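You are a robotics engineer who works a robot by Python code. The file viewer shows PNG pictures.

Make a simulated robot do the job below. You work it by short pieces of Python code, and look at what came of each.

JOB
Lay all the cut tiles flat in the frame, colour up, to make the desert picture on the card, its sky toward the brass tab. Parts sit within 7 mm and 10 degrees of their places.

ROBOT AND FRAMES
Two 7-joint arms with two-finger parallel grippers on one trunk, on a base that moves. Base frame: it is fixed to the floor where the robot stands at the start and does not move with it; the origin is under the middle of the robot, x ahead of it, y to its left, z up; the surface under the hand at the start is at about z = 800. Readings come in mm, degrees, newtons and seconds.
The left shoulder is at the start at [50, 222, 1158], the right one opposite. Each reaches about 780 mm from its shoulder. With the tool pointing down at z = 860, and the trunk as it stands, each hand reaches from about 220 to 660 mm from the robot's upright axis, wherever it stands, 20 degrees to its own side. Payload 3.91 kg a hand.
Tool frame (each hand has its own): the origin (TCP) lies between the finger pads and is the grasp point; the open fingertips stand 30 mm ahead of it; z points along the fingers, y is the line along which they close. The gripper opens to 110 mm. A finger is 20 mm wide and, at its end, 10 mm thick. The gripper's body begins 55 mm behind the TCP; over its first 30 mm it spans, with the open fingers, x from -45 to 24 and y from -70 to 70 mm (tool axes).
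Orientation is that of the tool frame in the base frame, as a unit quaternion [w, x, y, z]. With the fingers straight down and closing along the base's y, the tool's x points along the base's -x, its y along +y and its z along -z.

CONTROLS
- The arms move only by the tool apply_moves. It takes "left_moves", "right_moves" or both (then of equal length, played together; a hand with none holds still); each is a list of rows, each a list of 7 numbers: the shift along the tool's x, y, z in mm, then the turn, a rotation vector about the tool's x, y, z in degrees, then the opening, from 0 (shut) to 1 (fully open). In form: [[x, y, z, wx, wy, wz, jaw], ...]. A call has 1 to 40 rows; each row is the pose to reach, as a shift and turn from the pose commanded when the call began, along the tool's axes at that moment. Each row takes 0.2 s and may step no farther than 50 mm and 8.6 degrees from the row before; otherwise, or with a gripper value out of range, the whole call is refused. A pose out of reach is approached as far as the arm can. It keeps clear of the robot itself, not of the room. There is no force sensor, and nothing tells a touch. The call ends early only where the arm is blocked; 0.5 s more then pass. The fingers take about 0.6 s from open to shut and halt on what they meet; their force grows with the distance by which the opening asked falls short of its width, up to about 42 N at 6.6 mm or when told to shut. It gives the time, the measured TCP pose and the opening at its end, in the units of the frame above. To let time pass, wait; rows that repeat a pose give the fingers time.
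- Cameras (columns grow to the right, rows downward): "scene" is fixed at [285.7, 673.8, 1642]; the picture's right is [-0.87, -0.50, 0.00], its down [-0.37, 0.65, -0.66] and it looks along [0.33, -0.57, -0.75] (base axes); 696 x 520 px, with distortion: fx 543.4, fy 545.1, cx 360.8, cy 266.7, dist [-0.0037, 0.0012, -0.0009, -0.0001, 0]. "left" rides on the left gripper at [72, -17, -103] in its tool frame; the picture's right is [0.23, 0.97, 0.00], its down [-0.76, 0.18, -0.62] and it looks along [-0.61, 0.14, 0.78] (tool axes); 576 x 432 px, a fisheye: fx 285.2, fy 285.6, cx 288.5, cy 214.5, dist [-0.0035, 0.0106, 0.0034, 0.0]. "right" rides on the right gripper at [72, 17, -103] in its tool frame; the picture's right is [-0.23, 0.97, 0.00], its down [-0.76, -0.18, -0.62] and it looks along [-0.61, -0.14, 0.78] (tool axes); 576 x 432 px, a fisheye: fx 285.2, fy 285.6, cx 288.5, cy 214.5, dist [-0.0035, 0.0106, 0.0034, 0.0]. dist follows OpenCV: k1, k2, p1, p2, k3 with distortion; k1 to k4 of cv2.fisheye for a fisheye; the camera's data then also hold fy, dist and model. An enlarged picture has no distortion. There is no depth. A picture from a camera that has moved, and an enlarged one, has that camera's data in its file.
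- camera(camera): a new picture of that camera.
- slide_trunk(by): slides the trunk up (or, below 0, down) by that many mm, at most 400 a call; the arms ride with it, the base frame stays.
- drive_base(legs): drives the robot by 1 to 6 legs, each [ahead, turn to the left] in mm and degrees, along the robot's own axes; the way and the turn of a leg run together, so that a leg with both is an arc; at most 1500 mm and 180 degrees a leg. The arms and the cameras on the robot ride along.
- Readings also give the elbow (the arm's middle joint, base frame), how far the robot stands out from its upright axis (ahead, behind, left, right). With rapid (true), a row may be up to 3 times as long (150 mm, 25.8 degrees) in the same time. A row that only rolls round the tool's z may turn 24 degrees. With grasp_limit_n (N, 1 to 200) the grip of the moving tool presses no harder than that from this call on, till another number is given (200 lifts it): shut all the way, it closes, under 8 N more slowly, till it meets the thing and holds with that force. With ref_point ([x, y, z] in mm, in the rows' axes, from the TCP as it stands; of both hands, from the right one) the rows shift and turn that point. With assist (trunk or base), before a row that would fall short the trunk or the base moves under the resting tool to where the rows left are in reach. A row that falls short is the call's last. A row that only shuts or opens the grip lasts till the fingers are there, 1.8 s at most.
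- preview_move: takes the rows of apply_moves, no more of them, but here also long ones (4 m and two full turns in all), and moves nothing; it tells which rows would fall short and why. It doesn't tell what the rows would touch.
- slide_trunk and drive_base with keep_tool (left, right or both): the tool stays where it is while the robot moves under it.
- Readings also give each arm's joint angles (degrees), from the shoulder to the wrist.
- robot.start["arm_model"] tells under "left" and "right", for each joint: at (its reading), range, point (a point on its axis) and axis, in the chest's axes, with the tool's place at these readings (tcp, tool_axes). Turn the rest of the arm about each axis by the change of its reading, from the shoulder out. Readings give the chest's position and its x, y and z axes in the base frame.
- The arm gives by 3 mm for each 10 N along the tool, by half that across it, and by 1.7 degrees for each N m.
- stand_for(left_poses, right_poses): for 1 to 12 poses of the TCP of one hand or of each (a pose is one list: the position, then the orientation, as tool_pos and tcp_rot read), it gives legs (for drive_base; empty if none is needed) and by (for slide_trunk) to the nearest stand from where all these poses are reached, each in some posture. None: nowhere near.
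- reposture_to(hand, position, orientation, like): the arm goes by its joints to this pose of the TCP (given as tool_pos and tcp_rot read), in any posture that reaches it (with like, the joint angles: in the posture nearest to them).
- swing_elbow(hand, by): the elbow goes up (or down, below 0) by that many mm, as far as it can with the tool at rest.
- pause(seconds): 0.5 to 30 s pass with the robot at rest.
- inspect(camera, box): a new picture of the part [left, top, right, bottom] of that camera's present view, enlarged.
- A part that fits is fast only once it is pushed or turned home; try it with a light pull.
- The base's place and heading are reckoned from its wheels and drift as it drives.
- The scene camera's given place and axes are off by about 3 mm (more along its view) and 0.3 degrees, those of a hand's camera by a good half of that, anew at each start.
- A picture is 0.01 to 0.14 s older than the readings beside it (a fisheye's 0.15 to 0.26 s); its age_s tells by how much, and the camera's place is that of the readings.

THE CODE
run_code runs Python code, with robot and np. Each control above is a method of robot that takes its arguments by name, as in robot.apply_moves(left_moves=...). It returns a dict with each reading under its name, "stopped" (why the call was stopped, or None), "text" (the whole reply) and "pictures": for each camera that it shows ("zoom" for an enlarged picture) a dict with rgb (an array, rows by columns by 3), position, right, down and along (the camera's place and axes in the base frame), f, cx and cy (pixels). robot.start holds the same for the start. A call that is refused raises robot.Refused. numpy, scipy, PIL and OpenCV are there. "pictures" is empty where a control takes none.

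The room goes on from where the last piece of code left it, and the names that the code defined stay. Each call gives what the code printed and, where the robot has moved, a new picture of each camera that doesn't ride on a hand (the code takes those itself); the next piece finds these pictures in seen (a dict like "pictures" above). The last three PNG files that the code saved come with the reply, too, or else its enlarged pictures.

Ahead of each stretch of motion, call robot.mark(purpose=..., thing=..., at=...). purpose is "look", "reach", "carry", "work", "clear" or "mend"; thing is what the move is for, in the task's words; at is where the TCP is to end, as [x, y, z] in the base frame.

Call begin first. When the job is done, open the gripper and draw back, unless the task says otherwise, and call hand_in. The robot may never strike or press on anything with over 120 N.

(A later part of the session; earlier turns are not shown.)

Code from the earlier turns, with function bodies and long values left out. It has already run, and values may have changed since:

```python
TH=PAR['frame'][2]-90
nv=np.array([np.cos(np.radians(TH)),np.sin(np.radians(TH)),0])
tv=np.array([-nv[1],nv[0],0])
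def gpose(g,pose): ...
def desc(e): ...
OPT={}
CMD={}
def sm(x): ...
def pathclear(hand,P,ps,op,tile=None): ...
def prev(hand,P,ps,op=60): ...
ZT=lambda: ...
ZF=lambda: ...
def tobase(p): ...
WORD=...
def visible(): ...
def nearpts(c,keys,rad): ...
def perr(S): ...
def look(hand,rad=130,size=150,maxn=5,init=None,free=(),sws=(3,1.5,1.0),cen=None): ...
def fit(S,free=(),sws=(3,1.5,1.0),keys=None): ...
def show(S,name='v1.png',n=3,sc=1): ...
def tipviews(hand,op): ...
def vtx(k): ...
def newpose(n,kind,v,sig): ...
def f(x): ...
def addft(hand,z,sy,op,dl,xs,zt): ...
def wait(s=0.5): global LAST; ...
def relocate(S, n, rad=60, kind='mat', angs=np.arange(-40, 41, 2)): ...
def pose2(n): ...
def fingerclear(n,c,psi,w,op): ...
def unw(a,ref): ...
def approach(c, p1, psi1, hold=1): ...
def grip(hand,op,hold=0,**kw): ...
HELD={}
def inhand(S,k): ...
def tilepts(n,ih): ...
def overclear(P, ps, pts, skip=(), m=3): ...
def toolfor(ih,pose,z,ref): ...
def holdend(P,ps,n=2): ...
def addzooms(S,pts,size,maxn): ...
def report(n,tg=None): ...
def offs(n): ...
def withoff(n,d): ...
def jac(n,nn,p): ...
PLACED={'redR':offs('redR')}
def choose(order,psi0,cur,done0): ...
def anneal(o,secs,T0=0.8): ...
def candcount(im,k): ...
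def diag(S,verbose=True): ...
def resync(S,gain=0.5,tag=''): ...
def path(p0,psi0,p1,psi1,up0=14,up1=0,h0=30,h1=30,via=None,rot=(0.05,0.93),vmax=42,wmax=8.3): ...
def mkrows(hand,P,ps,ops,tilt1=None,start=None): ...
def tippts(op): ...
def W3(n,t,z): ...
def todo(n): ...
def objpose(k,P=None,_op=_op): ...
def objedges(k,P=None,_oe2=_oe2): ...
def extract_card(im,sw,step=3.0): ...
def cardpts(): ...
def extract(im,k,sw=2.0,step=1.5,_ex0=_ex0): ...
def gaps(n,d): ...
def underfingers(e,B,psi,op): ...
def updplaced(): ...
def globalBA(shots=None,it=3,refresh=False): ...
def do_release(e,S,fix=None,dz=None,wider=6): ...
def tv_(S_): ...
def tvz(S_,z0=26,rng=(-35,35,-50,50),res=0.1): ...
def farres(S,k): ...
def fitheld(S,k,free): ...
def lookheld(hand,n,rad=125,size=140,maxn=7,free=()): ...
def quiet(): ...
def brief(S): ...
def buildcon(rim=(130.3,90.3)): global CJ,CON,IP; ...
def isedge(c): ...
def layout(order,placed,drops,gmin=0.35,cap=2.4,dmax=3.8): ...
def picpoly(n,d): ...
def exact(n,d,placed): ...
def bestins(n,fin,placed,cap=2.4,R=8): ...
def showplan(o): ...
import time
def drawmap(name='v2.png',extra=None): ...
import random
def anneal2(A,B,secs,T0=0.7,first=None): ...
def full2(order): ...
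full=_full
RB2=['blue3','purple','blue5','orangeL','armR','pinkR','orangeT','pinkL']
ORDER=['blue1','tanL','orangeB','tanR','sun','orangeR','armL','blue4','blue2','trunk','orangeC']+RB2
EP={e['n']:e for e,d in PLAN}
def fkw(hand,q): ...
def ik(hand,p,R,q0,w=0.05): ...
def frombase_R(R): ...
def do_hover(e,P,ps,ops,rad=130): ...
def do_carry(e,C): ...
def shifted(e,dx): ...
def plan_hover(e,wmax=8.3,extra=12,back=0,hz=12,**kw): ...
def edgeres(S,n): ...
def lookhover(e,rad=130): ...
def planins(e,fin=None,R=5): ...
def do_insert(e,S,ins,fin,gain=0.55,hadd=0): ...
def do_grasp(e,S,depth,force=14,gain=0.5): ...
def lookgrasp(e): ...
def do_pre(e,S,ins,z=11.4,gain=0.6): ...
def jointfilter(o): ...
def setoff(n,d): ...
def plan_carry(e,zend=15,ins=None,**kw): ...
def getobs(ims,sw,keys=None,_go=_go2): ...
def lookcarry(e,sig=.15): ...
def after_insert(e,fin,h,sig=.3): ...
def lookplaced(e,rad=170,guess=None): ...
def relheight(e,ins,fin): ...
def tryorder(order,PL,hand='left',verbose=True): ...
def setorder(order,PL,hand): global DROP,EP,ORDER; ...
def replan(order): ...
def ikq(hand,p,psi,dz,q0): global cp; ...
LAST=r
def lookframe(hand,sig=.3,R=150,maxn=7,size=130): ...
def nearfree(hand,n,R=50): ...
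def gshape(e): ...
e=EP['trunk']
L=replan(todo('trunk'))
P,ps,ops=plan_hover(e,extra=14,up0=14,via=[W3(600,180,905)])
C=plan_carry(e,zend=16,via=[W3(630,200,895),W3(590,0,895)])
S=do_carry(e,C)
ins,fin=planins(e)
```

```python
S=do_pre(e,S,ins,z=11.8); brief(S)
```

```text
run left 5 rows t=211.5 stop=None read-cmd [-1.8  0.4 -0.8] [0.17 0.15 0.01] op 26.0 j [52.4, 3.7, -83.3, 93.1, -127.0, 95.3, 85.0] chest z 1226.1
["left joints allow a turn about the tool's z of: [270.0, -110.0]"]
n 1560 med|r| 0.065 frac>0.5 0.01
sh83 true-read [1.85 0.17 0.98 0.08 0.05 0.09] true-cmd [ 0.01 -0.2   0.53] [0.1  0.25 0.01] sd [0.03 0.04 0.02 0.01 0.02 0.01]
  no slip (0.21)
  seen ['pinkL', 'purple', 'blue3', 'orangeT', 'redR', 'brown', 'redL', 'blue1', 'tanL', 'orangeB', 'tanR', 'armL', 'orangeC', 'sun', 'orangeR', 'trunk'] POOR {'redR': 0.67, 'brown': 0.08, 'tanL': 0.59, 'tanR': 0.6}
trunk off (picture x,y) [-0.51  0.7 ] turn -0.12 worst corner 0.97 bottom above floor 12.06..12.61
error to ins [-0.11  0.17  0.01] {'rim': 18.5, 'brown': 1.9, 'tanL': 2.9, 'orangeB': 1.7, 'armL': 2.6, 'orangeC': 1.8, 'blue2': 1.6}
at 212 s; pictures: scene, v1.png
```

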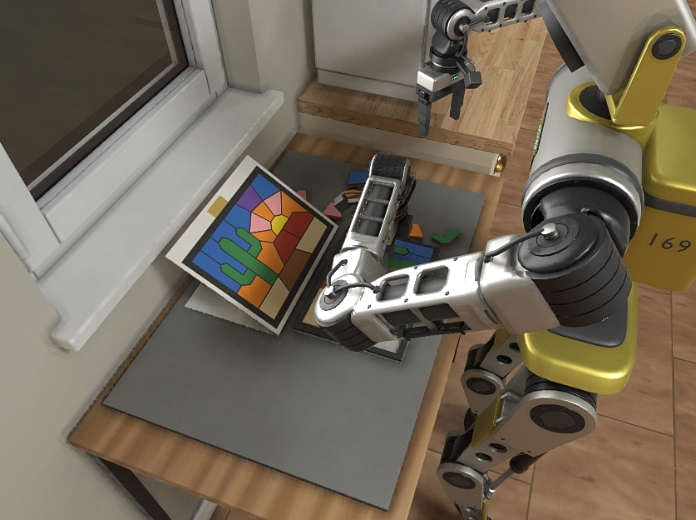

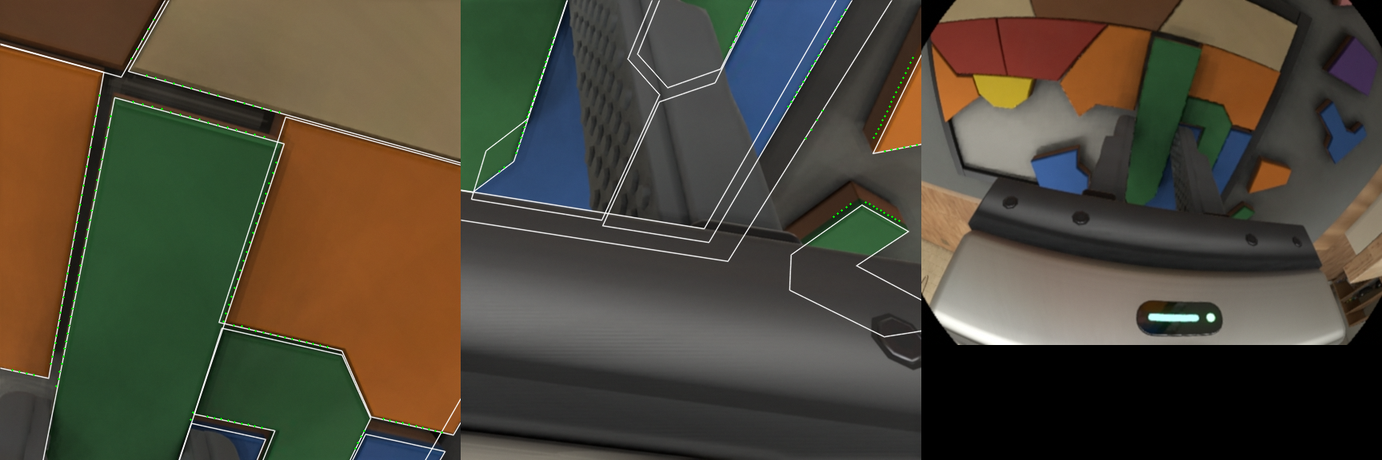

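```python
S=do_insert(e,S,ins,[-2.1,-1.4,0],gain=0.7); brief(S)
```

```text
insert [-0.4  0.5 -0.1] {'rim': 18.6, 'brown': 1.7, 'tanL': 2.7, 'orangeB': 1.8, 'armL': 2.8, 'orangeC': 1.7, 'blue2': 1.7} final [-2.1 -1.4  0. ] height 5.3 ['armL', 'blue2', 'orangeC']
run left 9 rows t=213.4 stop=None read-cmd [-0.1  0.1 -0.4] [ 0.17  0.15 -0.12] op 26.0 j [52.2, 3.3, -83.6, 91.6, -127.4, 94.3, 84.3] chest z 1226.1
["left joints allow a turn about the tool's z of: [270.0, -110.0]"]
n 1576 med|r| 0.067 frac>0.5 0.02
sh84 true-read [-0.07 -0.01 -0.33  0.05  0.03 -0.03] true-cmd [-0.01  0.21 -0.07] [ 0.12  0.21 -0.13] sd [0.03 0.04 0.02 0.01 0.02 0.01]
  no slip (0.19)
  seen ['pinkL', 'purple', 'blue3', 'orangeT', 'redR', 'brown', 'redL', 'blue1', 'tanL', 'orangeB', 'tanR', 'armL', 'orangeC', 'sun', 'orangeR', 'trunk'] POOR {'redR': 0.67, 'brown': 0.31, 'tanL': 0.67, 'tanR': 0.53}
trunk off (picture x,y) [-1.79 -1.3 ] turn -0.13 worst corner 2.34 bottom above floor 5.04..5.51
  moved? brown [-0.44  0.01 -0.04] [-0.67 -0.6  -0.06]
error to aim [ 0.31  0.1  -0.13] gaps {'rim': 20.5, 'brown': 0.6, 'tanL': 0.9, 'orangeB': 0.4, 'armL': 1.4, 'orangeC': 3.1, 'blue2': 1.5}
at 213 s; pictures: scene, v1.png
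```

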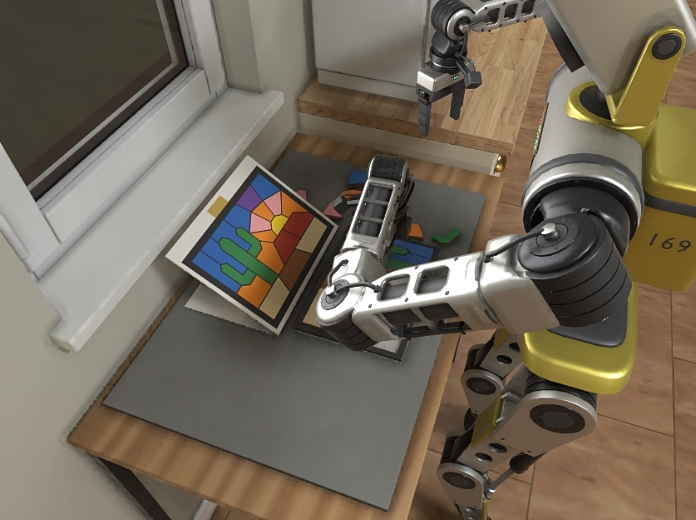

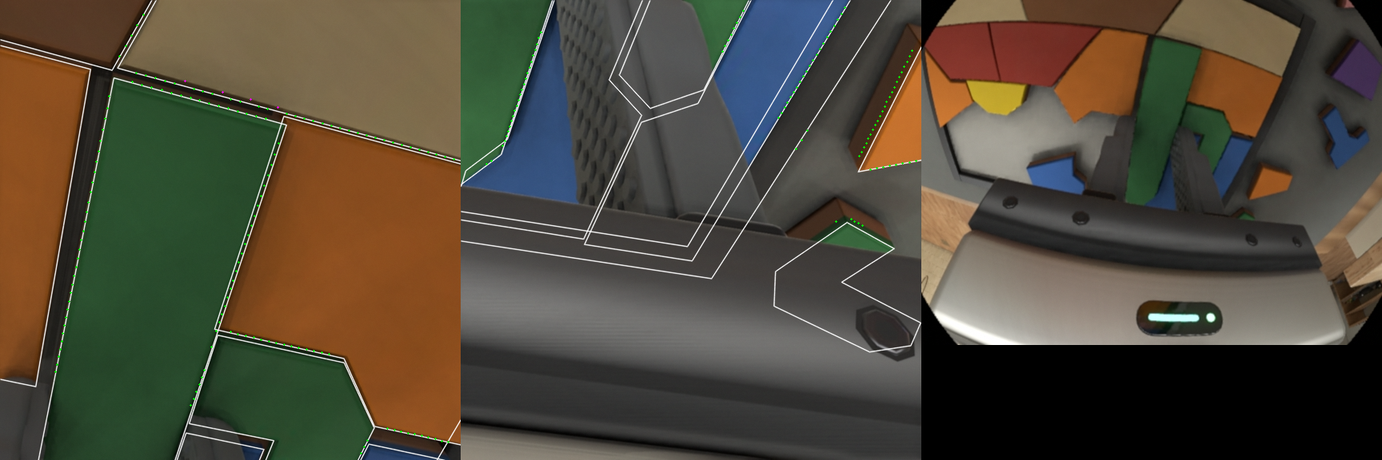

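```python
S=do_release(e,S); brief(S); print({k:v.round(2) for k,v in PLACED.items()})
for n in RB2:
    for e_ in OPT[n][:5]: print('   s=%.2f'%e_['s'],desc(e_))
```

```text
run left 2 rows t=214.2 stop=None read-cmd [-0.1  0.  -0.4] [ 0.27 -0.27  0.17] op 34.2 j [52.1, 3.3, -83.7, 91.7, -127.7, 94.3, 84.8] chest z 1226.1
["left joints allow a turn about the tool's z of: [270.0, -110.0]"]
n 1838 med|r| 0.069 frac>0.5 0.03
sh85 true-read [ 1.15 -0.29 -0.16  0.1   0.01  0.04] true-cmd [ 0.55 -0.41 -0.56] [ 0.23 -0.16  0.29] sd [0.03 0.03 0.02 0.01 0.02 0.01]
  seen ['pinkL', 'purple', 'blue3', 'orangeT', 'redR', 'brown', 'redL', 'blue1', 'tanL', 'orangeB', 'tanR', 'armL', 'orangeC', 'sun', 'orangeR', 'trunk'] POOR {'tanR': 0.44}
trunk off (picture x,y) [-1.92 -2.09] turn 0.23 worst corner 3.04 bottom above floor -0.01..0.00
  moved? brown [-0.67 -0.6  -0.06] [-0.51 -0.17 -0.45]
gaps {'rim': 21.2, 'brown': 0.0, 'tanL': 0.3, 'orangeB': 0.5, 'armL': 1.5, 'orangeC': 3.2, 'blue2': 1.1} match 1.00
{'redR': array([-0.3 , -2.3 , -0.05]), 'brown': array([-0.51, -0.17, -0.45]), 'redL': array([-0.03, -1.61, -0.59]), 'blue1': array([-1.4 ,  0.81, -0.01]), 'tanL': array([-0.06, -1.16,  0.04]), 'orangeB': array([-1.07, -1.94,  0.13]), 'tanR': array([-1.2 , -1.15,  0.04]), 'armL': array([-2.29, -2.38,  0.5 ]), 'orangeC': array([ 0.14, -1.11,  0.32]), 'sun': array([ 0.39, -2.91, -0.47]), 'orangeR': array([-0.22, -1.08, -0.27]), 'blue4': array([-0.6 ,  1.18,  0.04]), 'blue2': array([-1.98, -1.24, -0.22]), 'trunk': array([-1.92, -2.09,  0.23])}
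   s=1.00 blue3 a90 f1 par w69 off0 psi 154>90 j 95>-11 D349 cl {} near {} nb ['armR', 'trunk'] rim
   s=0.90 blue3 a90 f1 par w69 off-4 psi 154>90 j 94>-12 D346 cl {} near {} nb ['armR'] rim
   s=0.69 blue3 a0 f1 par w48 off12 psi 64>-0 j 8>-106 D345 cl {} near {} nb ['blue2', 'blue4', 'trunk']
   s=0.68 blue3 a90 f1 par w69 off6 psi 154>90 j 96>-11 D355 cl {} near {'purple': 3} nb ['armR', 'trunk'] rim
   s=0.53 blue3 a0 f1 par w17 off-19 psi 64>-0 j 4>-99 D352 cl {} near {} nb ['armR', 'trunk']
   s=0.80 purple a160 f1 vtx w57 off-2 psi 163>160 j 111>53 D401 cl {} near {} nb ['blue4', 'blue5'] rim
   s=0.80 purple a160 f-1 vtx w57 off-2 psi -17>-20 j -69>-127 D401 cl {} near {} nb ['blue4', 'blue5'] rim
   s=0.70 purple a13 f1 vtx w59 off6 psi 15>13 j -38>-95 D398 cl {} near {} nb ['blue4', 'blue5'] rim
   s=0.70 purple a13 f-1 vtx w59 off6 psi 195>193 j 142>85 D398 cl {} near {} nb ['blue4', 'blue5'] rim
   s=0.50 purple a90 f-1 vtx w37 off14 psi 92>90 j 39>-15 D407 cl {} near {'blue3': 3} nb ['blue5', 'orangeT', 'pinkR'] rim
   s=0.62 blue5 a72 f1 vtx w52 off-9 psi 100>72 j 68>-30 D449 cl {} near {} nb ['orangeR', 'pinkR'] rim
   s=0.61 blue5 a72 f1 vtx w52 off-8 psi 100>72 j 68>-30 D450 cl {} near {} nb ['pinkR'] rim
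   s=0.60 blue5 a0 f-1 vtx w50 off10 psi 28>-0 j 0>-100 D466 cl {} near {'orangeL': 2} nb ['orangeT', 'pinkR', 'purple'] rim
   s=0.56 blue5 a72 f-1 vtx w52 off-9 psi -80>252 j -112>150 D449 cl {} near {} nb ['orangeR', 'pinkR'] rim
   s=0.55 blue5 a72 f-1 vtx w52 off-8 psi -80>252 j -112>150 D450 cl {} near {} nb ['pinkR'] rim
   s=0.65 orangeL a51 f-1 vtx w26 off8 psi 53>51 j 14>-39 D456 cl {} near {} nb ['orangeC', 'pinkL', 'redL']
   s=0.62 orangeL a51 f-1 vtx w26 off9 psi 53>51 j 14>-39 D457 cl {} near {} nb ['orangeC', 'pinkL', 'redL', 'sun']
   s=0.39 orangeL a51 f1 vtx w26 off8 psi -127>231 j -166>141 D456 cl {} near {} nb ['orangeC', 'pinkL', 'redL']
   s=0.37 orangeL a51 f1 vtx w26 off9 psi -127>231 j -166>141 D457 cl {} near {} nb ['orangeC', 'pinkL', 'redL', 'sun']
   s=0.31 orangeL a34 f1 vtx w27 off-10 psi 35>34 j -4>-56 D457 cl {} near {} nb ['orangeC', 'pinkL', 'redL', 'sun']
   s=0.80 armR a0 f1 par w19 off8 psi 69>-0 j -25>-97 D219 cl {} near {} nb ['blue3', 'blue4', 'orangeL', 'pinkL']
   s=0.68 armR a0 f-1 par w19 off8 psi 249>180 j 155>83 D219 cl {} near {} nb ['blue3', 'blue4', 'orangeL', 'pinkL']
   s=0.55 armR a90 f-1 par w19 off-18 psi 159>90 j 68>-0 D247 cl {} near {} nb ['blue3', 'orangeC', 'trunk']
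   s=0.50 armR a0 f1 par w19 off20 psi 69>-0 j -23>-100 D214 cl {} near {} nb ['blue3', 'blue4', 'pinkL']
   s=0.48 armR a0 f1 par w37 off-4 psi 69>-0 j -25>-94 D231 cl {} near {} nb ['blue3', 'orangeL', 'pinkL', 'trunk']
   s=0.46 pinkR a120 f-1 vtx w39 off3 psi -104>-60 j -128>-156 D546 cl {'card': 10} near {} nb ['blue5', 'orangeR', 'orangeT', 'purple']
   s=0.78 orangeT a82 f-1 vtx w39 off-3 psi 9>82 j -71>-16 D287 cl {} near {} nb ['pinkL', 'purple', 'sun']
   s=0.70 orangeT a12 f1 vtx w37 off6 psi -61>12 j -142>-87 D292 cl {} near {} nb ['blue5', 'pinkL', 'pinkR', 'purple']
   s=0.70 orangeT a12 f-1 vtx w37 off6 psi 119>192 j 38>93 D292 cl {} near {} nb ['blue5', 'pinkL', 'pinkR', 'purple']
   s=0.62 orangeT a160 f1 vtx w38 off-9 psi 87>160 j 4>60 D288 cl {} near {'armR': 1} nb ['blue4', 'pinkL', 'pinkR', 'purple']
   s=0.62 orangeT a82 f-1 vtx w39 off-9 psi 9>82 j -72>-16 D282 cl {} near {} nb ['orangeL', 'pinkL', 'purple', 'sun']
   s=0.65 pinkL a12 f1 vtx w45 off-8 psi 84>192 j 38>94 D461 cl {'card': 15} near {} nb ['armR', 'blue4', 'orangeL', 'orangeT', 'purple']
   s=0.65 pinkL a12 f-1 vtx w45 off-8 psi -96>12 j -142>-86 D461 cl {'card': 15} near {} nb ['armR', 'blue4', 'orangeL', 'orangeT', 'purple']
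   s=0.61 pinkL a12 f1 vtx w45 off-7 psi 84>192 j 38>94 D461 cl {'card': 16} near {} nb ['armR', 'blue4', 'orangeL', 'orangeT']
   s=0.61 pinkL a12 f-1 vtx w45 off-7 psi -96>12 j -142>-86 D461 cl {'card': 16} near {} nb ['armR', 'blue4', 'orangeL', 'orangeT']
at 214 s; pictures: scene, v1.png
```

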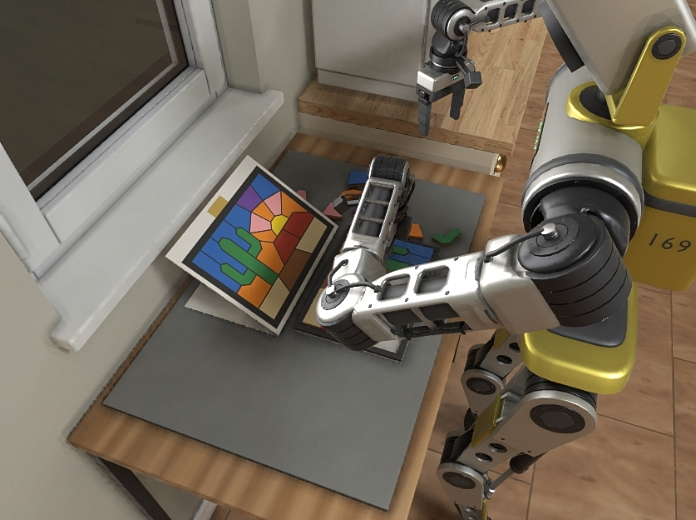

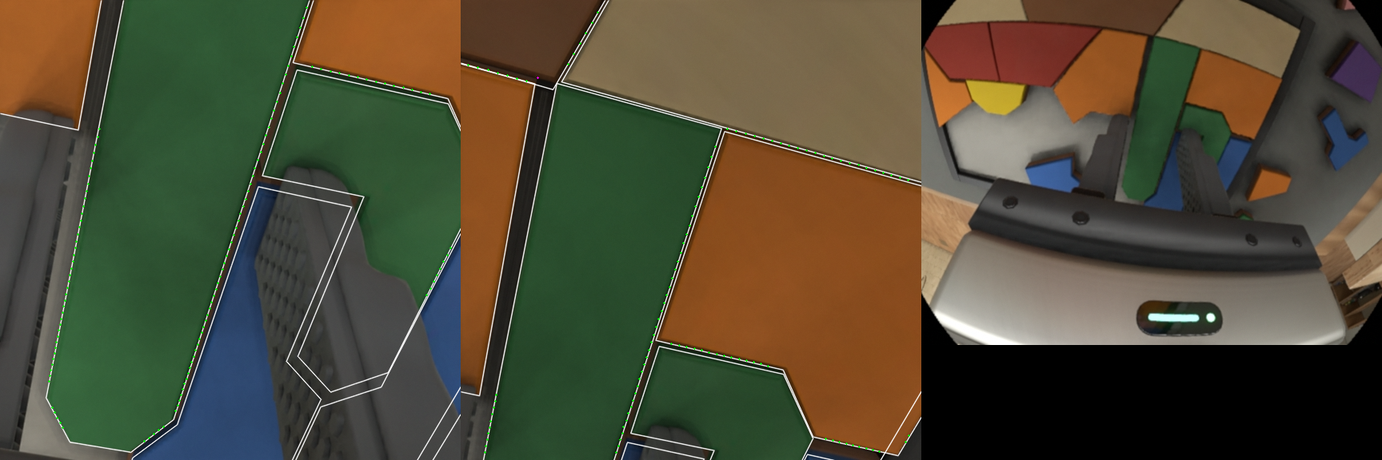

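```python
psi0={h:CMD[h]['psi'] for h in CMD}; CURH='right'
seen_o={}
def fc(o):
    t=tuple(o)
    if t not in seen_o: seen_o[t]=full(o)[0]
    return seen_o[t]
t0=time.time(); o=RB2[:]; c=fc(o)
while time.time()-t0<45:
    T=0.5*(1-((time.time()-t0)%15)/15)**2+0.05; o2=o[:]; i=random.randrange(8); L_=random.choice([1,1,2,3]); seg=o2[i:i+L_]; del o2[i:i+L_]; j=random.randrange(len(o2)+1); o2[j:j]=seg; c2=fc(o2)
    if c2<c or random.random()<np.exp((c-c2)/T): o,c=o2,c2
top=sorted(seen_o,key=seen_o.get)[:10]; print(len(seen_o))
for t in top: tryorder(list(t),PLACED,'right')
tryorder(RB2,PLACED,'right')
```

```text
6095
14.8  blue3(154>90 1.8) purple(92>90 2.4) blue5(100>72 2.2) orangeL*(53>51 2.4) armR*(69>-0 1.9) pinkR*(-104>-60 2.4) pinkL*(-96>12 2.3) orangeT*(9>82 2.4)
14.8  blue3(154>90 1.8) purple(92>90 2.4) blue5(100>72 2.2) orangeL*(53>51 2.4) armR*(69>-0 1.9) pinkR*(-104>-60 2.4) orangeT*(9>82 2.4) pinkL*(84>192 2.3)
14.9  blue3(154>90 1.8) purple(92>90 2.4) blue5(100>72 2.2) armR*(69>-0 1.9) pinkR*(-104>-60 2.4) orangeT*(9>82 2.4) orangeL*(53>51 2.4) pinkL*(84>192 2.3)
14.9  blue3(154>90 1.8) orangeL*(53>51 2.4) purple(92>90 2.4) blue5(100>72 2.2) armR*(69>-0 1.9) pinkR*(-104>-60 2.4) pinkL*(-96>12 2.3) orangeT*(9>82 2.4)
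14.9  blue3(154>90 1.8) purple(92>90 2.4) orangeL*(53>51 2.4) blue5(100>72 2.2) armR*(69>-0 1.9) pinkR*(-104>-60 2.4) pinkL*(-96>12 2.3) orangeT*(9>82 2.4)
14.9  blue3(154>90 1.8) purple(92>90 2.4) orangeL*(53>51 2.4) blue5(100>72 2.2) armR*(69>-0 1.9) pinkR*(-104>-60 2.4) orangeT*(9>82 2.4) pinkL*(84>192 2.3)
14.9  blue3(154>90 1.8) orangeL*(53>51 2.4) purple(92>90 2.4) blue5(100>72 2.2) armR*(69>-0 1.9) pinkR*(-104>-60 2.4) orangeT*(9>82 2.4) pinkL*(84>192 2.3)
14.9  blue3(154>90 1.8) purple(92>90 2.4) blue5(100>72 2.2) orangeL*(53>51 2.4) pinkR*(-104>-60 2.4) pinkL*(-96>12 2.3) orangeT*(9>82 2.4) armR*(69>-0 1.3)
14.9  blue3(154>90 1.8) purple(92>90 2.4) blue5(100>72 2.2) armR*(69>-0 1.9) pinkR*(-104>-60 2.4) orangeL*(53>51 2.4) orangeT*(9>82 2.4) pinkL*(84>192 2.3)
14.9  blue3(154>90 1.8) purple(92>90 2.4) blue5(100>72 2.2) armR*(69>-0 1.9) orangeL*(53>51 2.4) pinkR*(-104>-60 2.4) pinkL*(-96>12 2.3) orangeT*(9>82 2.4)
14.8  blue3(154>90 1.8) purple(92>90 2.4) blue5(100>72 2.2) orangeL*(53>51 2.4) armR*(69>-0 1.9) pinkR*(-104>-60 2.4) orangeT*(9>82 2.4) pinkL*(84>192 2.3)
at 214 s; pictures: none, as the robot has not moved
```

```python
setorder(['blue3','purple','blue5','orangeL','armR','pinkR','pinkL','orangeT'],PLACED,'right')
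for n in ORDER: print(desc(EP[n]),gshape(EP[n]))
print(desc(OPT['purple'][0]),gshape(OPT['purple'][0]))
e=EP['blue3']
Pr,psr,opr=plan_hover(e,extra=14,up0=0,h0=np.array([0,0,-30.])+nv*15+tv*20,h1=50,hz=15)
c=CMD['left']; Pl,psl=path(c['p'],c['psi'],W3(560,320,990),TH-10,up0=14,h0=50,h1=-tv*50)
print(len(Pl),pathclear('left',Pl,psl,110),prev('left',Pl,psl)['text'])
```

```text
14.8  blue3(154>90 1.8) purple(92>90 2.4) blue5(100>72 2.2) orangeL*(53>51 2.4) armR*(69>-0 1.9) pinkR*(-104>-60 2.4) pinkL*(-96>12 2.3) orangeT*(9>82 2.4)
blue3 a90 f1 par w69 off-4 psi 154>90 j 94>-12 D346 cl {} near {} nb ['armR'] rim [[-31.7, 17.6], [-17.9, 17.6], [-10.7, 5.2], [-10.7, -34.4], [6.1, -34.4], [6.1, -0.7], [16.1, 7.3], [16.1, 34.4], [-31.7, 34.4]]
purple a90 f-1 vtx w37 off14 psi 92>90 j 39>-15 D407 cl {} near {'blue3': 3} nb ['blue5', 'orangeT', 'pinkR'] rim [[-36.3, -13.2], [3.3, -18.8], [16.7, 18.8], [-43.5, 18.8]]
blue5 a72 f1 vtx w52 off-8 psi 100>72 j 68>-30 D450 cl {} near {} nb ['pinkR'] rim [[-31.9, -25.9], [21.2, -25.9], [4.2, 25.9], [-30.9, 14.4]]
orangeL a51 f-1 vtx w26 off8 psi 53>51 j 14>-39 D456 cl {} near {} nb ['orangeC', 'pinkL', 'redL'] [[-24.0, -4.5], [3.0, -13.0], [16.4, -2.2], [10.2, 13.0], [-38.1, 13.0]]
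armR a0 f1 par w19 off8 psi 69>-0 j -25>-97 D219 cl {} near {} nb ['blue3', 'blue4', 'orangeL', 'pinkL'] [[-20.1, -9.4], [14.2, -9.4], [14.2, -27.4], [32.9, -27.4], [32.9, -2.3], [21.3, 9.4], [-20.1, 9.4], [-27.6, 0.0]]
pinkR a120 f-1 vtx w39 off3 psi -104>-60 j -128>-156 D546 cl {'card': 10} near {} nb ['blue5', 'orangeR', 'orangeT', 'purple'] [[25.8, 4.8], [19.1, 19.6], [-38.0, 19.6], [-2.9, -19.6]]
pinkL a12 f-1 vtx w45 off-8 psi -96>12 j -142>-86 D461 cl {'card': 15} near {} nb ['armR', 'blue4', 'orangeL', 'orangeT', 'purple'] [[34.3, 7.7], [28.0, 22.6], [-14.1, 22.6], [-3.6, -22.7]]
orangeT a82 f-1 vtx w39 off-3 psi 9>82 j -71>-16 D287 cl {} near {} nb ['pinkL', 'purple', 'sun'] [[-3.3, -19.6], [13.7, -17.2], [21.3, 19.6], [-17.9, 19.6]]
purple a160 f1 vtx w57 off-2 psi 163>160 j 111>53 D401 cl {} near {} nb ['blue4', 'blue5'] rim [[-24.3, 10.8], [-16.3, -28.4], [23.6, -28.4], [3.4, 28.4]]
blue3 8 rows {'card': 76.1, 'sill': 236.3, 'wall': 273.3, 'counter': 109.1} (34.2, 'blue3') every row is in reach
13 {'card': 122.8, 'sill': 226.9, 'wall': 263.9, 'counter': 303.3} every row is in reach
at 214 s; pictures: scene
```

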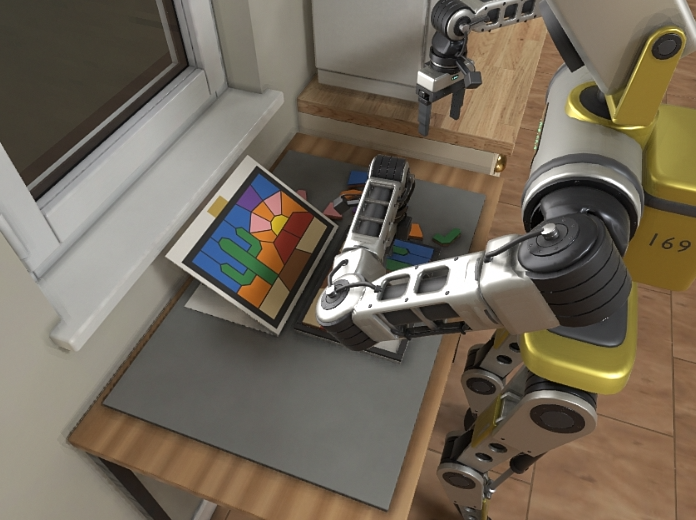

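```python
def run2(Pl,psl,opl,Pr,psr,opr,**kw):
    global LAST
    rl,Rl=mkrows('left',Pl,psl,opl,[0,0,0]); rr_,Rr=mkrows('right',Pr,psr,opr,[0,0,0])
    pv=robot.preview_move(left_moves=rl,right_moves=rr_)['text']; print(pv); assert 'short' not in pv
    r=robot.apply_moves(left_moves=rl,right_moves=rr_,**kw); LAST=r
    for h,P_,ps_,op_,R_ in(('left',Pl,psl,opl,Rl),('right',Pr,psr,opr,Rr)): CMD[h]=dict(p=np.array(P_[-1],float),R=R_[-1],psi=float(ps_[-1]),op=float(op_[-1]))
    print(r['t'],r['stopped'],r['left_tool_pos'],r['right_tool_pos'],r['left_joint angles'],r['right_joint angles']); assert not r['stopped']
N=len(Pl); c=CMD['right']; u=np.linspace(0,len(Pr)-1,N+1)[1:]; src=np.arange(len(Pr)+1)
Pr2=np.stack([np.interp(u,src,np.r_[c['p'][i],Pr[:,i]]) for i in range(3)],1); psr2=np.interp(u,src,np.r_[c['psi'],psr]); opr2=np.interp(u,src,np.r_[c['op'],opr])
assert np.allclose(Pr2[-1],Pr[-1])
opl=np.interp(np.arange(N),[2,N-3],[CMD['left']['op'],110])
robot.mark(purpose='reach',thing=WORD['blue3'],at=tobase(Pr[-1]-[0,0,19]))
run2(Pl,psl,opl,Pr2,psr2,opr2); wait(0.5); S=lookhover(e); print(S['ok'],LAST['right_opening']); brief(S)
```

```text
every row is in reach
217.2 None [498.9, 409.8, 988.6] [662.3, -141.2, 866.0] [56.9, 89.8, -67.7, 131.7, -97.5, 81.6, 32.3] [55.2, 56.3, -82.0, 113.1, -115.7, 78.3, -95.7]
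n 761 med|r| 0.071 frac>0.5 0.00
sh86 true-read [ 1.01 -0.71  0.8  -0.11 -0.   -0.04] true-cmd [ 1.14 -0.85 -0.45] [ 0.02  0.3  -0.1 ] sd [0.04 0.03 0.05 0.03 0.03 0.02]
  seen ['purple', 'blue3', 'orangeT', 'blue1', 'tanL', 'orangeB']  
tile change [-0.06 -0.    0.01] match 1.00
True 81.9
at 218 s; pictures: scene, v1.png
```

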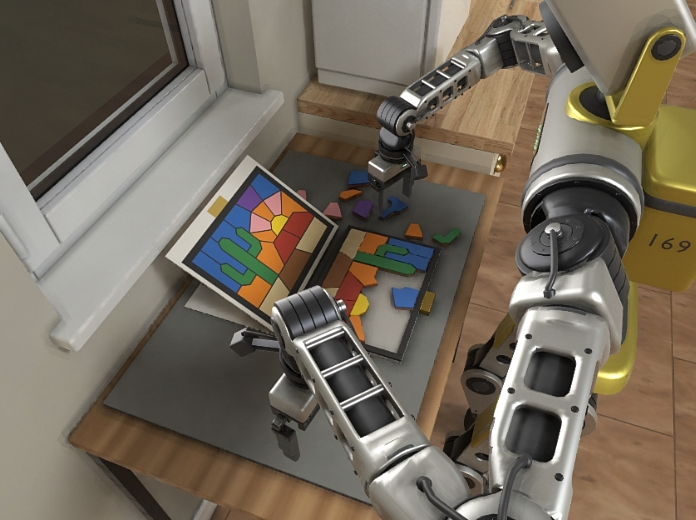

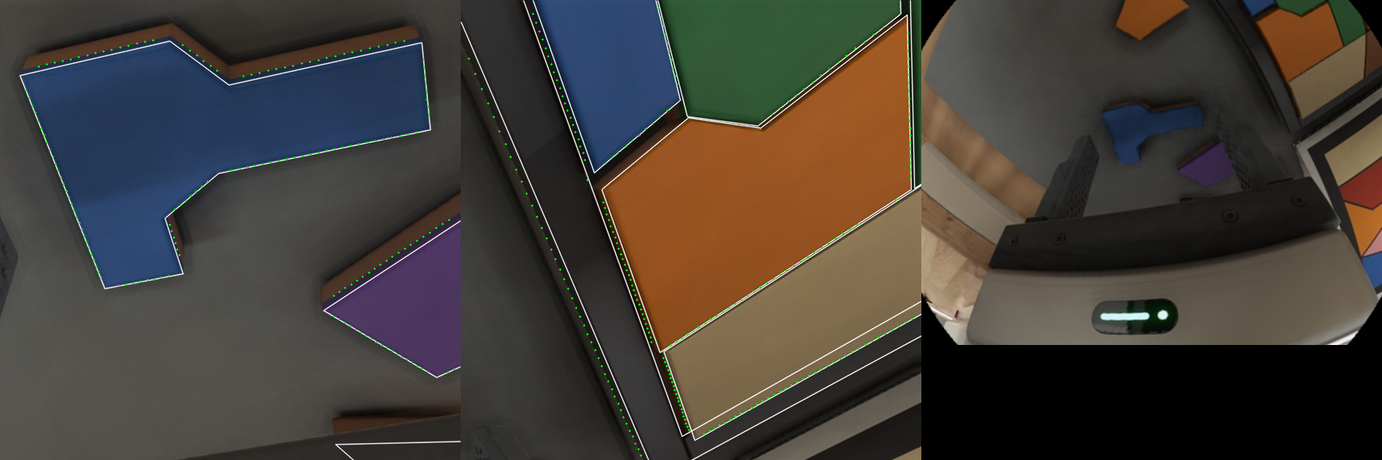

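```python
S=do_grasp(e,S,3.9); C=plan_carry(e)
if C['ok'] and S['diag'].get('blue3',1)>0.8 and abs(LAST['right_opening']-e['w'])<2 and 2.9<40-HELD['right'][0][2]<5.5:
    S=do_carry(e,C); ins,fin=planins(e)
show(S,sc=0.6); print({k:v.round(2) for k,v in PLACED.items()})
```

```text
finger room {} move [ -0.6   0.4 -18.7] 0.1
run right 7 rows t=220.1 stop=None read-cmd [ 0.4  0.1 -2. ] [-0.05 -0.34  0.2 ] op 68.1 j [53.3, 55.2, -83.1, 111.3, -118.6, 76.1, -95.3] chest z 1225.7
["right joints allow a turn about the tool's z of: [310.0, -80.0]"]
n 529 med|r| 0.047 frac>0.5 0.00
sh87 true-read [ 0.08  0.04 -0.47  0.11 -0.01  0.11] true-cmd [ 0.61  0.29 -0.74] [-0.07 -0.47  0.01] sd [0.04 0.03 0.05 0.03 0.04 0.02]
  seen ['orangeT', 'blue1', 'tanL', 'orangeB', 'blue3']  
depth 4.6 opening 68.1 width 68.6 tile moved [0.17 0.52 0.03] match 1.00
room {'blue3': 1.9, 'purple': 2.4, 'blue5': 2.4, 'orangeL': 2.4, 'armR': 1.9, 'pinkR': 2.4, 'pinkL': 2.4, 'orangeT': 2.4}
blue3 13 rows {'card': 82.5, 'sill': 236.1, 'wall': 273.1, 'counter': 153.6} (5.2, 'blue4') every row is in reach tilt [-0.45 -0.14  0.  ] ins [-1.2 -0.7  0.2]
run right 13 rows t=222.9 stop=None read-cmd [ 0.5 -0.3 -0.8] [ 0.06 -0.14  0.15] op 68.1 j [45.0, 23.7, -80.6, 118.0, -131.3, 99.5, -2.8] chest z 1225.7
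["right joints allow a turn about the tool's z of: [190.0, -190.0]"]
n 1532 med|r| 0.044 frac>0.5 0.05
sh88 true-read [ 0.68 -1.15 -0.56  0.01  0.01  0.08] true-cmd [ 0.47 -0.64 -0.14] [ 0.05 -0.08  0.17] sd [0.04 0.04 0.05 0.03 0.02 0.01]
  no slip (0.05)
  seen ['brown', 'redL', 'tanL', 'orangeB', 'tanR', 'orangeC', 'sun', 'blue4', 'blue2', 'trunk', 'blue3'] POOR {'brown': 0.49, 'redL': 0.45}
blue3 off (picture x,y) [-1.89 -1.15] turn 0.32 worst corner 2.42 bottom above floor 14.80..14.92
room {'blue3': 1.9, 'purple': 2.4, 'blue5': 2.4, 'orangeL': 2.4, 'armR': 1.9, 'pinkR': 2.4, 'pinkL': 2.4, 'orangeT': 2.4}
final [-1.8  0.1 -0. ] {'rim': 1.1, 'blue4': 2.5, 'blue2': 1.4, 'trunk': 1.3} LP ins [-1.2 -0.8 -0. ] best ins [-1.3 -0.8  0.1] {'rim': 2.0, 'blue4': 2.0, 'blue2': 2.0, 'trunk': 2.0} path 1.1
{'redR': array([-0.3 , -2.3 , -0.05]), 'brown': array([-0.51, -0.17, -0.45]), 'redL': array([-0.2 , -1.65, -0.67]), 'blue1': array([-1.4 ,  0.81, -0.01]), 'tanL': array([-0.06, -1.16,  0.04]), 'orangeB': array([-1.07, -2.04,  0.12]), 'tanR': array([-1.2 , -1.15,  0.04]), 'armL': array([-2.29, -2.38,  0.5 ]), 'orangeC': array([ 0.11, -1.23,  0.32]), 'sun': array([ 0.39, -2.91, -0.47]), 'orangeR': array([-0.22, -1.08, -0.27]), 'blue4': array([-0.56,  1.13, -0.01]), 'blue2': array([-2.1 , -1.28, -0.19]), 'trunk': array([-1.86, -2.33,  0.23])}
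at 223 s; pictures: scene, v1.png
```

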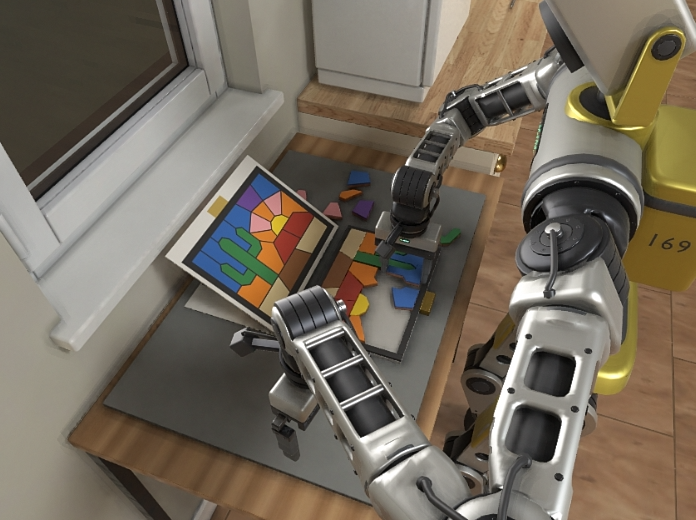

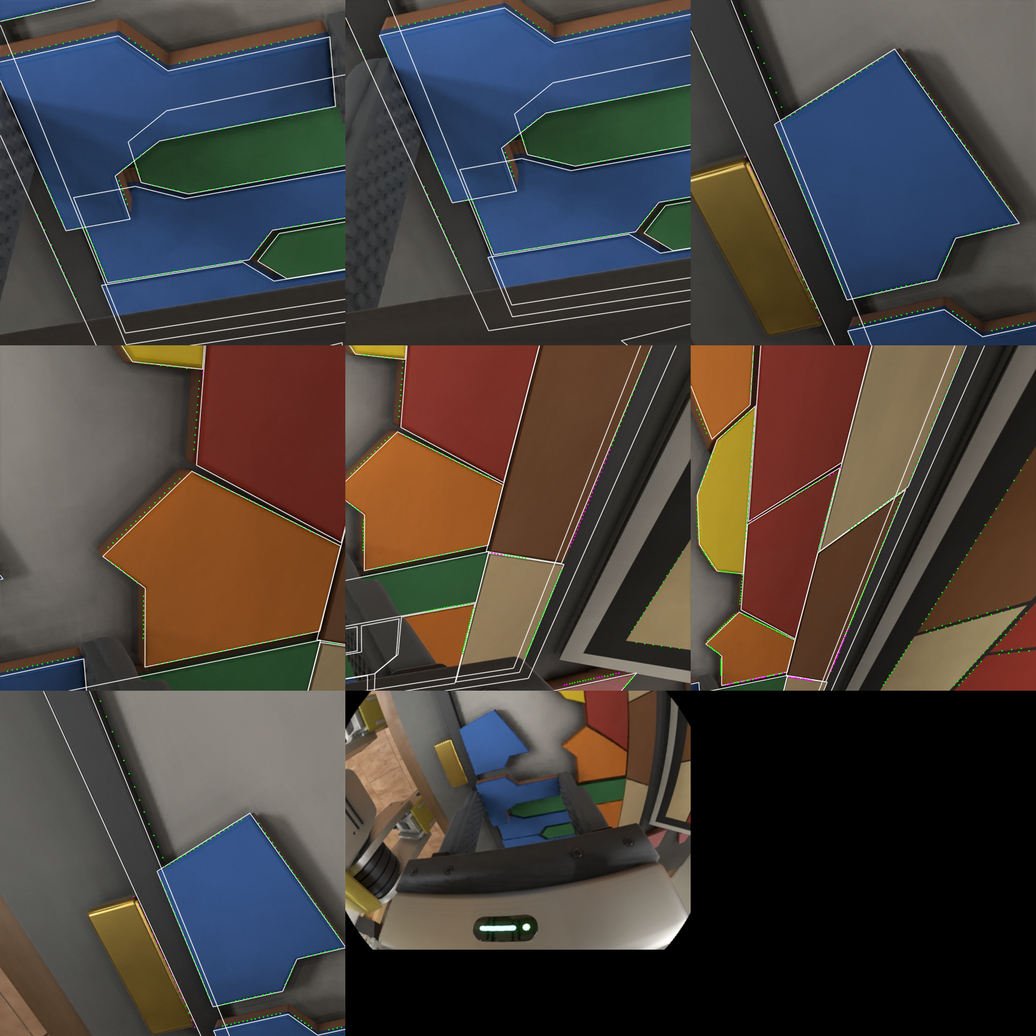

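```python
S=do_pre(e,S,ins,z=11.7)
if min(exact('blue3',offs('blue3'),PLACED).values())>1.3:
    S=do_insert(e,S,ins,[-2.2,0.5,0.1],gain=0.7)
brief(S)
```

```text
run right 5 rows t=224.4 stop=None read-cmd [-1.1  0.2  0.1] [ 0.19  0.2  -0.06] op 68.1 j [44.6, 23.7, -80.9, 117.7, -131.8, 99.0, -2.6] chest z 1225.7
["right joints allow a turn about the tool's z of: [190.0, -190.0]"]
n 1355 med|r| 0.045 frac>0.5 0.05
sh89 true-read [ 0.61 -1.57 -0.53 -0.05 -0.04  0.09] true-cmd [-0.52 -0.74 -0.38] [ 0.05 -0.03 -0.23] sd [0.04 0.04 0.05 0.03 0.02 0.02]
  no slip (0.06)
  seen ['brown', 'redL', 'tanL', 'orangeB', 'tanR', 'orangeC', 'sun', 'blue4', 'blue2', 'trunk', 'blue3'] POOR {'brown': 0.47, 'redL': 0.4}
blue3 off (picture x,y) [-1.84 -0.19] turn -0.18 worst corner 1.98 bottom above floor 11.27..11.35
error to ins [-0.58  0.62 -0.23] {'rim': 1.3, 'blue4': 2.4, 'blue2': 1.6, 'trunk': 1.2}
at 224 s; pictures: scene, v1.png
```

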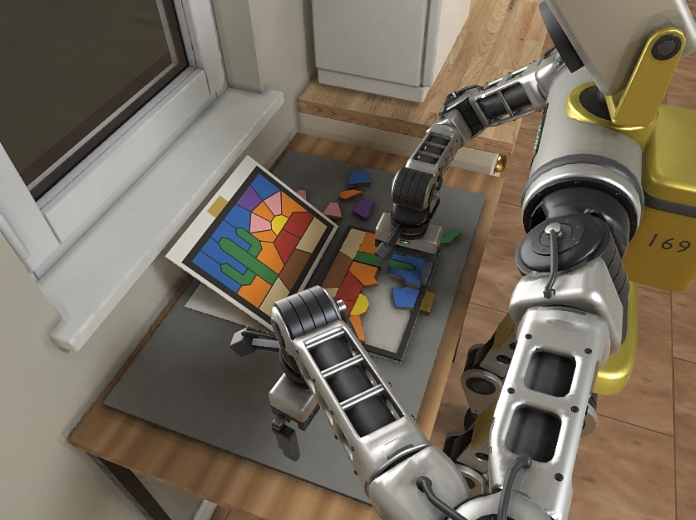

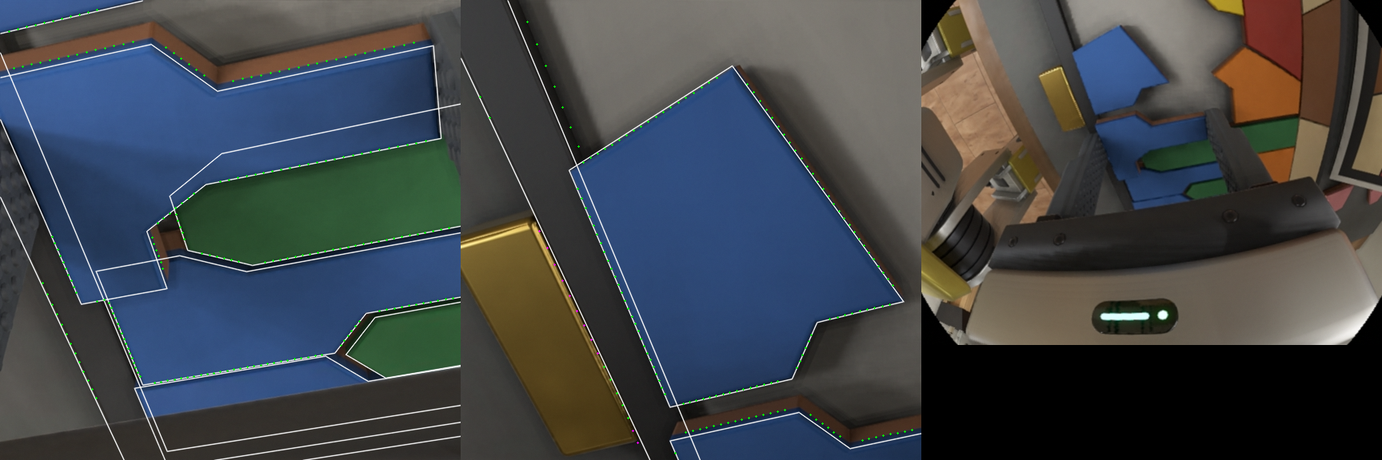

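```python
def approach(c,p1,psi1,hold=1):
    p0=c['p']; dz=p1[2]-p0[2]; d=np.linalg.norm((p1-p0)[:2]); da=abs(psi1-c['psi']); z1=np.clip(dz*0.25,-4,4) if abs(dz)>12.5 else dz*0.08
    n1=int(max(1,np.ceil(d/14),np.ceil(da/6))); P=[];ps=[]
    for i in range(1,n1+1):
        s=sm(i/n1) if n1>2 else i/n1; P.append(np.r_[p0[:2]+(p1-p0)[:2]*s,p0[2]+z1*(i/n1)**2]); ps.append(c['psi']+(psi1-c['psi'])*s)
    z=P[-1][2]
    for f in ((0.4,0.75,0.94,1.0) if abs(dz)>12.5 else (0.3,0.7,0.94,1.0)): P.append(np.r_[p1[:2],z+(p1[2]-z)*f]); ps.append(psi1)
    for i in range(hold): P.append(np.array(p1,float)); ps.append(psi1)
    return np.array(P),np.array(ps)
S=do_insert(e,S,ins,[-2.1,0.5,0.1],gain=0.75); brief(S)
```

```text
insert [-1.3 -0.8  0.1] {'rim': 2.0, 'blue4': 1.9, 'blue2': 2.1, 'trunk': 2.0} final [-2.1  0.5  0.1] height 1.3 ['rim', 'tab']
run right 9 rows t=226.3 stop=None read-cmd [ 0.3  1.4 -1. ] [0.11 0.27 0.05] op 68.1 j [44.0, 23.7, -81.7, 116.3, -132.6, 97.6, -3.4] chest z 1225.7
["right joints allow a turn about the tool's z of: [200.0, -190.0]"]
n 1340 med|r| 0.038 frac>0.5 0.04
sh90 true-read [-0.72 -0.59  0.38 -0.2   0.    0.07] true-cmd [0.6  0.69 0.15] [-0.21  0.19 -0.04] sd [0.04 0.04 0.05 0.03 0.02 0.02]
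  no slip (0.05)
  seen ['redR', 'brown', 'redL', 'tanL', 'orangeB', 'tanR', 'orangeC', 'sun', 'blue4', 'blue2', 'trunk', 'blue3'] POOR {'redR': 0.54, 'brown': 0.57, 'redL': 0.38}
blue3 off (picture x,y) [-1.62 -0.07] turn 0.06 worst corner 1.65 bottom above floor 1.32..1.70
error to aim [ 0.48 -0.57 -0.04] gaps {'rim': 1.2, 'blue4': 2.3, 'blue2': 1.9, 'trunk': 1.7}
at 226 s; pictures: scene, v1.png
```

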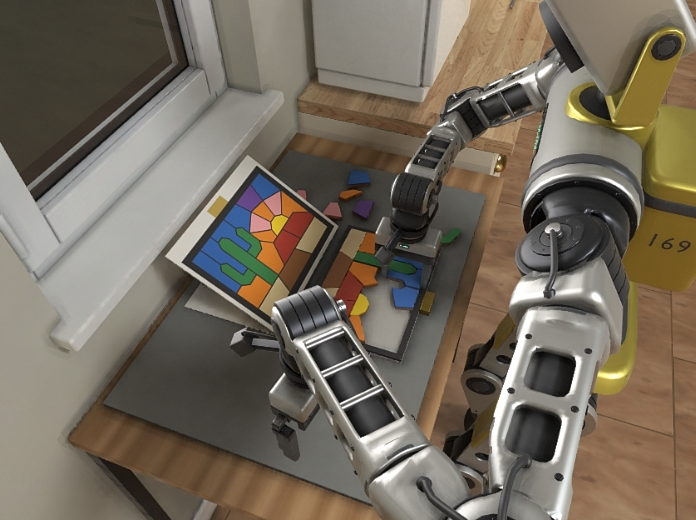

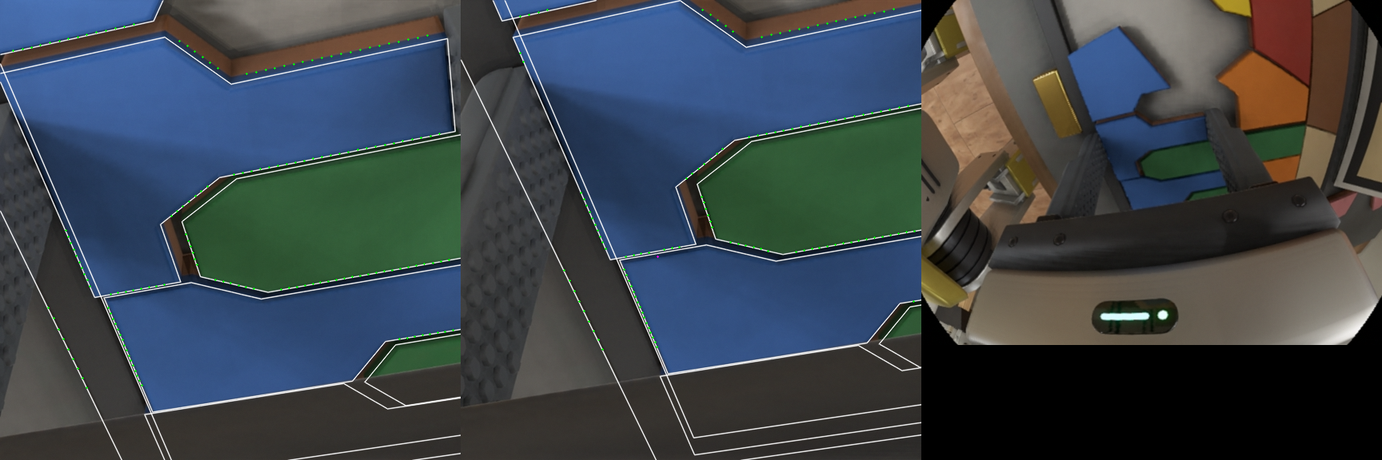

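```python
res_=[]
for x in(-1.6,-2.2,-2.7):
    for y in(0,0.8):
        PL=dict(PLACED); PL['blue3']=np.array([x,y,0.06]); d,cx,_=bestins('armR',np.array([-1.,0,0]),PL,R=2); print(x,y,round(min(exact('blue3',PL['blue3'],PLACED).values()),1),'armR',d.round(1),{k:round(v,1) for k,v in exact('armR',d,PL).items()})
```

```text
-1.6 0 1.2 armR [-1.1 -0.5  0.1] {'rim': 29.8, 'orangeC': 2.1, 'blue4': 1.7, 'trunk': 2.2, 'blue3': 1.7}
-1.6 0.8 0.4 armR [-1.1  0.   0.1] {'rim': 29.3, 'orangeC': 2.5, 'blue4': 1.7, 'trunk': 2.1, 'blue3': 1.7}
-2.2 0 1.2 armR [-1.3 -0.6  0. ] {'rim': 30.0, 'orangeC': 1.9, 'blue4': 2.0, 'trunk': 1.9, 'blue3': 1.9}
-2.2 0.8 0.4 armR [-1.3 -0.   0.2] {'rim': 29.4, 'orangeC': 2.5, 'blue4': 2.0, 'trunk': 2.0, 'blue3': 2.0}
-2.7 0 0.7 armR [-1.3 -0.6  0.1] {'rim': 30.0, 'orangeC': 1.9, 'blue4': 2.0, 'trunk': 1.9, 'blue3': 1.9}
-2.7 0.8 0.4 armR [-1.3 -0.1  1.1] {'rim': 29.4, 'orangeC': 2.2, 'blue4': 2.1, 'trunk': 2.1, 'blue3': 2.1}
at 226 s; pictures: none, as the robot has not moved
```

```python
S=do_release(e,S,fix=[-2.4,0.7,0],dz=0); brief(S); print({k:v.round(2) for k,v in PLACED.items() if k in('blue3','blue4','trunk','blue2')})
for o_ in(OPT['purple'][0],EP['purple']):
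    e=o_; print(desc(e)); P,ps,ops=plan_hover(e,extra=14,up0=14); a,psi=gpose(e,pose2('purple')); print(fingerclear('purple',a,psi,e['w'],e['w']+14),pathclear('right',[np.r_[a,ZT()+25]],[psi],e['w']+14))
L=replan(todo('purple')); print(L['purple'])
```

```text
run right 5 rows t=227.6 stop=None read-cmd [-0.2  0.3 -1.5] [0.26 0.13 0.08] op 74.0 j [44.0, 23.8, -81.8, 116.5, -132.7, 97.6, -3.3] chest z 1225.7
["right joints allow a turn about the tool's z of: [200.0, -190.0]"]
n 1475 med|r| 0.041 frac>0.5 0.05
sh91 true-read [ 1.28 -0.05  0.12 -0.09  0.01  0.16] true-cmd [-0.27  0.3  -0.16] [-0.01  0.05  0.  ] sd [0.04 0.04 0.04 0.02 0.02 0.02]
  seen ['redR', 'brown', 'redL', 'tanL', 'orangeB', 'tanR', 'orangeC', 'sun', 'blue4', 'blue2', 'trunk', 'blue3'] POOR {'redR': 0.53, 'brown': 0.56, 'redL': 0.37, 'sun': 0.63}
blue3 off (picture x,y) [-2.29  0.9 ] turn -0.20 worst corner 2.61 bottom above floor -0.01..-0.00
gaps {'rim': 0.2, 'blue4': 2.8, 'blue2': 1.2, 'trunk': 0.8} match 1.00
{'blue4': array([-0.63,  1.11, -0.04]), 'blue2': array([-2.27, -1.16, -0.2 ]), 'trunk': array([-1.96, -2.34,  0.24]), 'blue3': array([-2.29,  0.9 , -0.2 ])}
purple a160 f1 vtx w57 off-2 psi 163>160 j 111>53 D401 cl {} near {} nb ['blue4', 'blue5'] rim
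purple 14 rows {'card': 34.8, 'sill': 179.6, 'wall': 216.5, 'counter': 167.2} (18.9, 'purple') every row is in reach
{} {'card': 32.4, 'sill': 179.6, 'wall': 216.5, 'counter': 165.1}
purple a90 f-1 vtx w37 off14 psi 92>90 j 39>-15 D407 cl {} near {'blue3': 3} nb ['blue5', 'orangeT', 'pinkR'] rim
purple 10 rows {'card': 39.3, 'sill': 173.2, 'wall': 210.2, 'counter': 198.9} (12.0, 'pinkL') every row is in reach
{'pinkL': 7.1} {'card': 39.4, 'sill': 173.7, 'wall': 210.2, 'counter': 195.6}
room {'purple': 2.4, 'blue5': 2.4, 'orangeL': 2.4, 'armR': 1.9, 'pinkR': 2.4, 'pinkL': 2.4, 'orangeT': 2.4}
(array([-1.47996772,  0.78      , -0.        ]), array([ 1.08535045, -1.27      , -0.        ]), np.float64(2.4))
at 228 s; pictures: scene, v1.png
```

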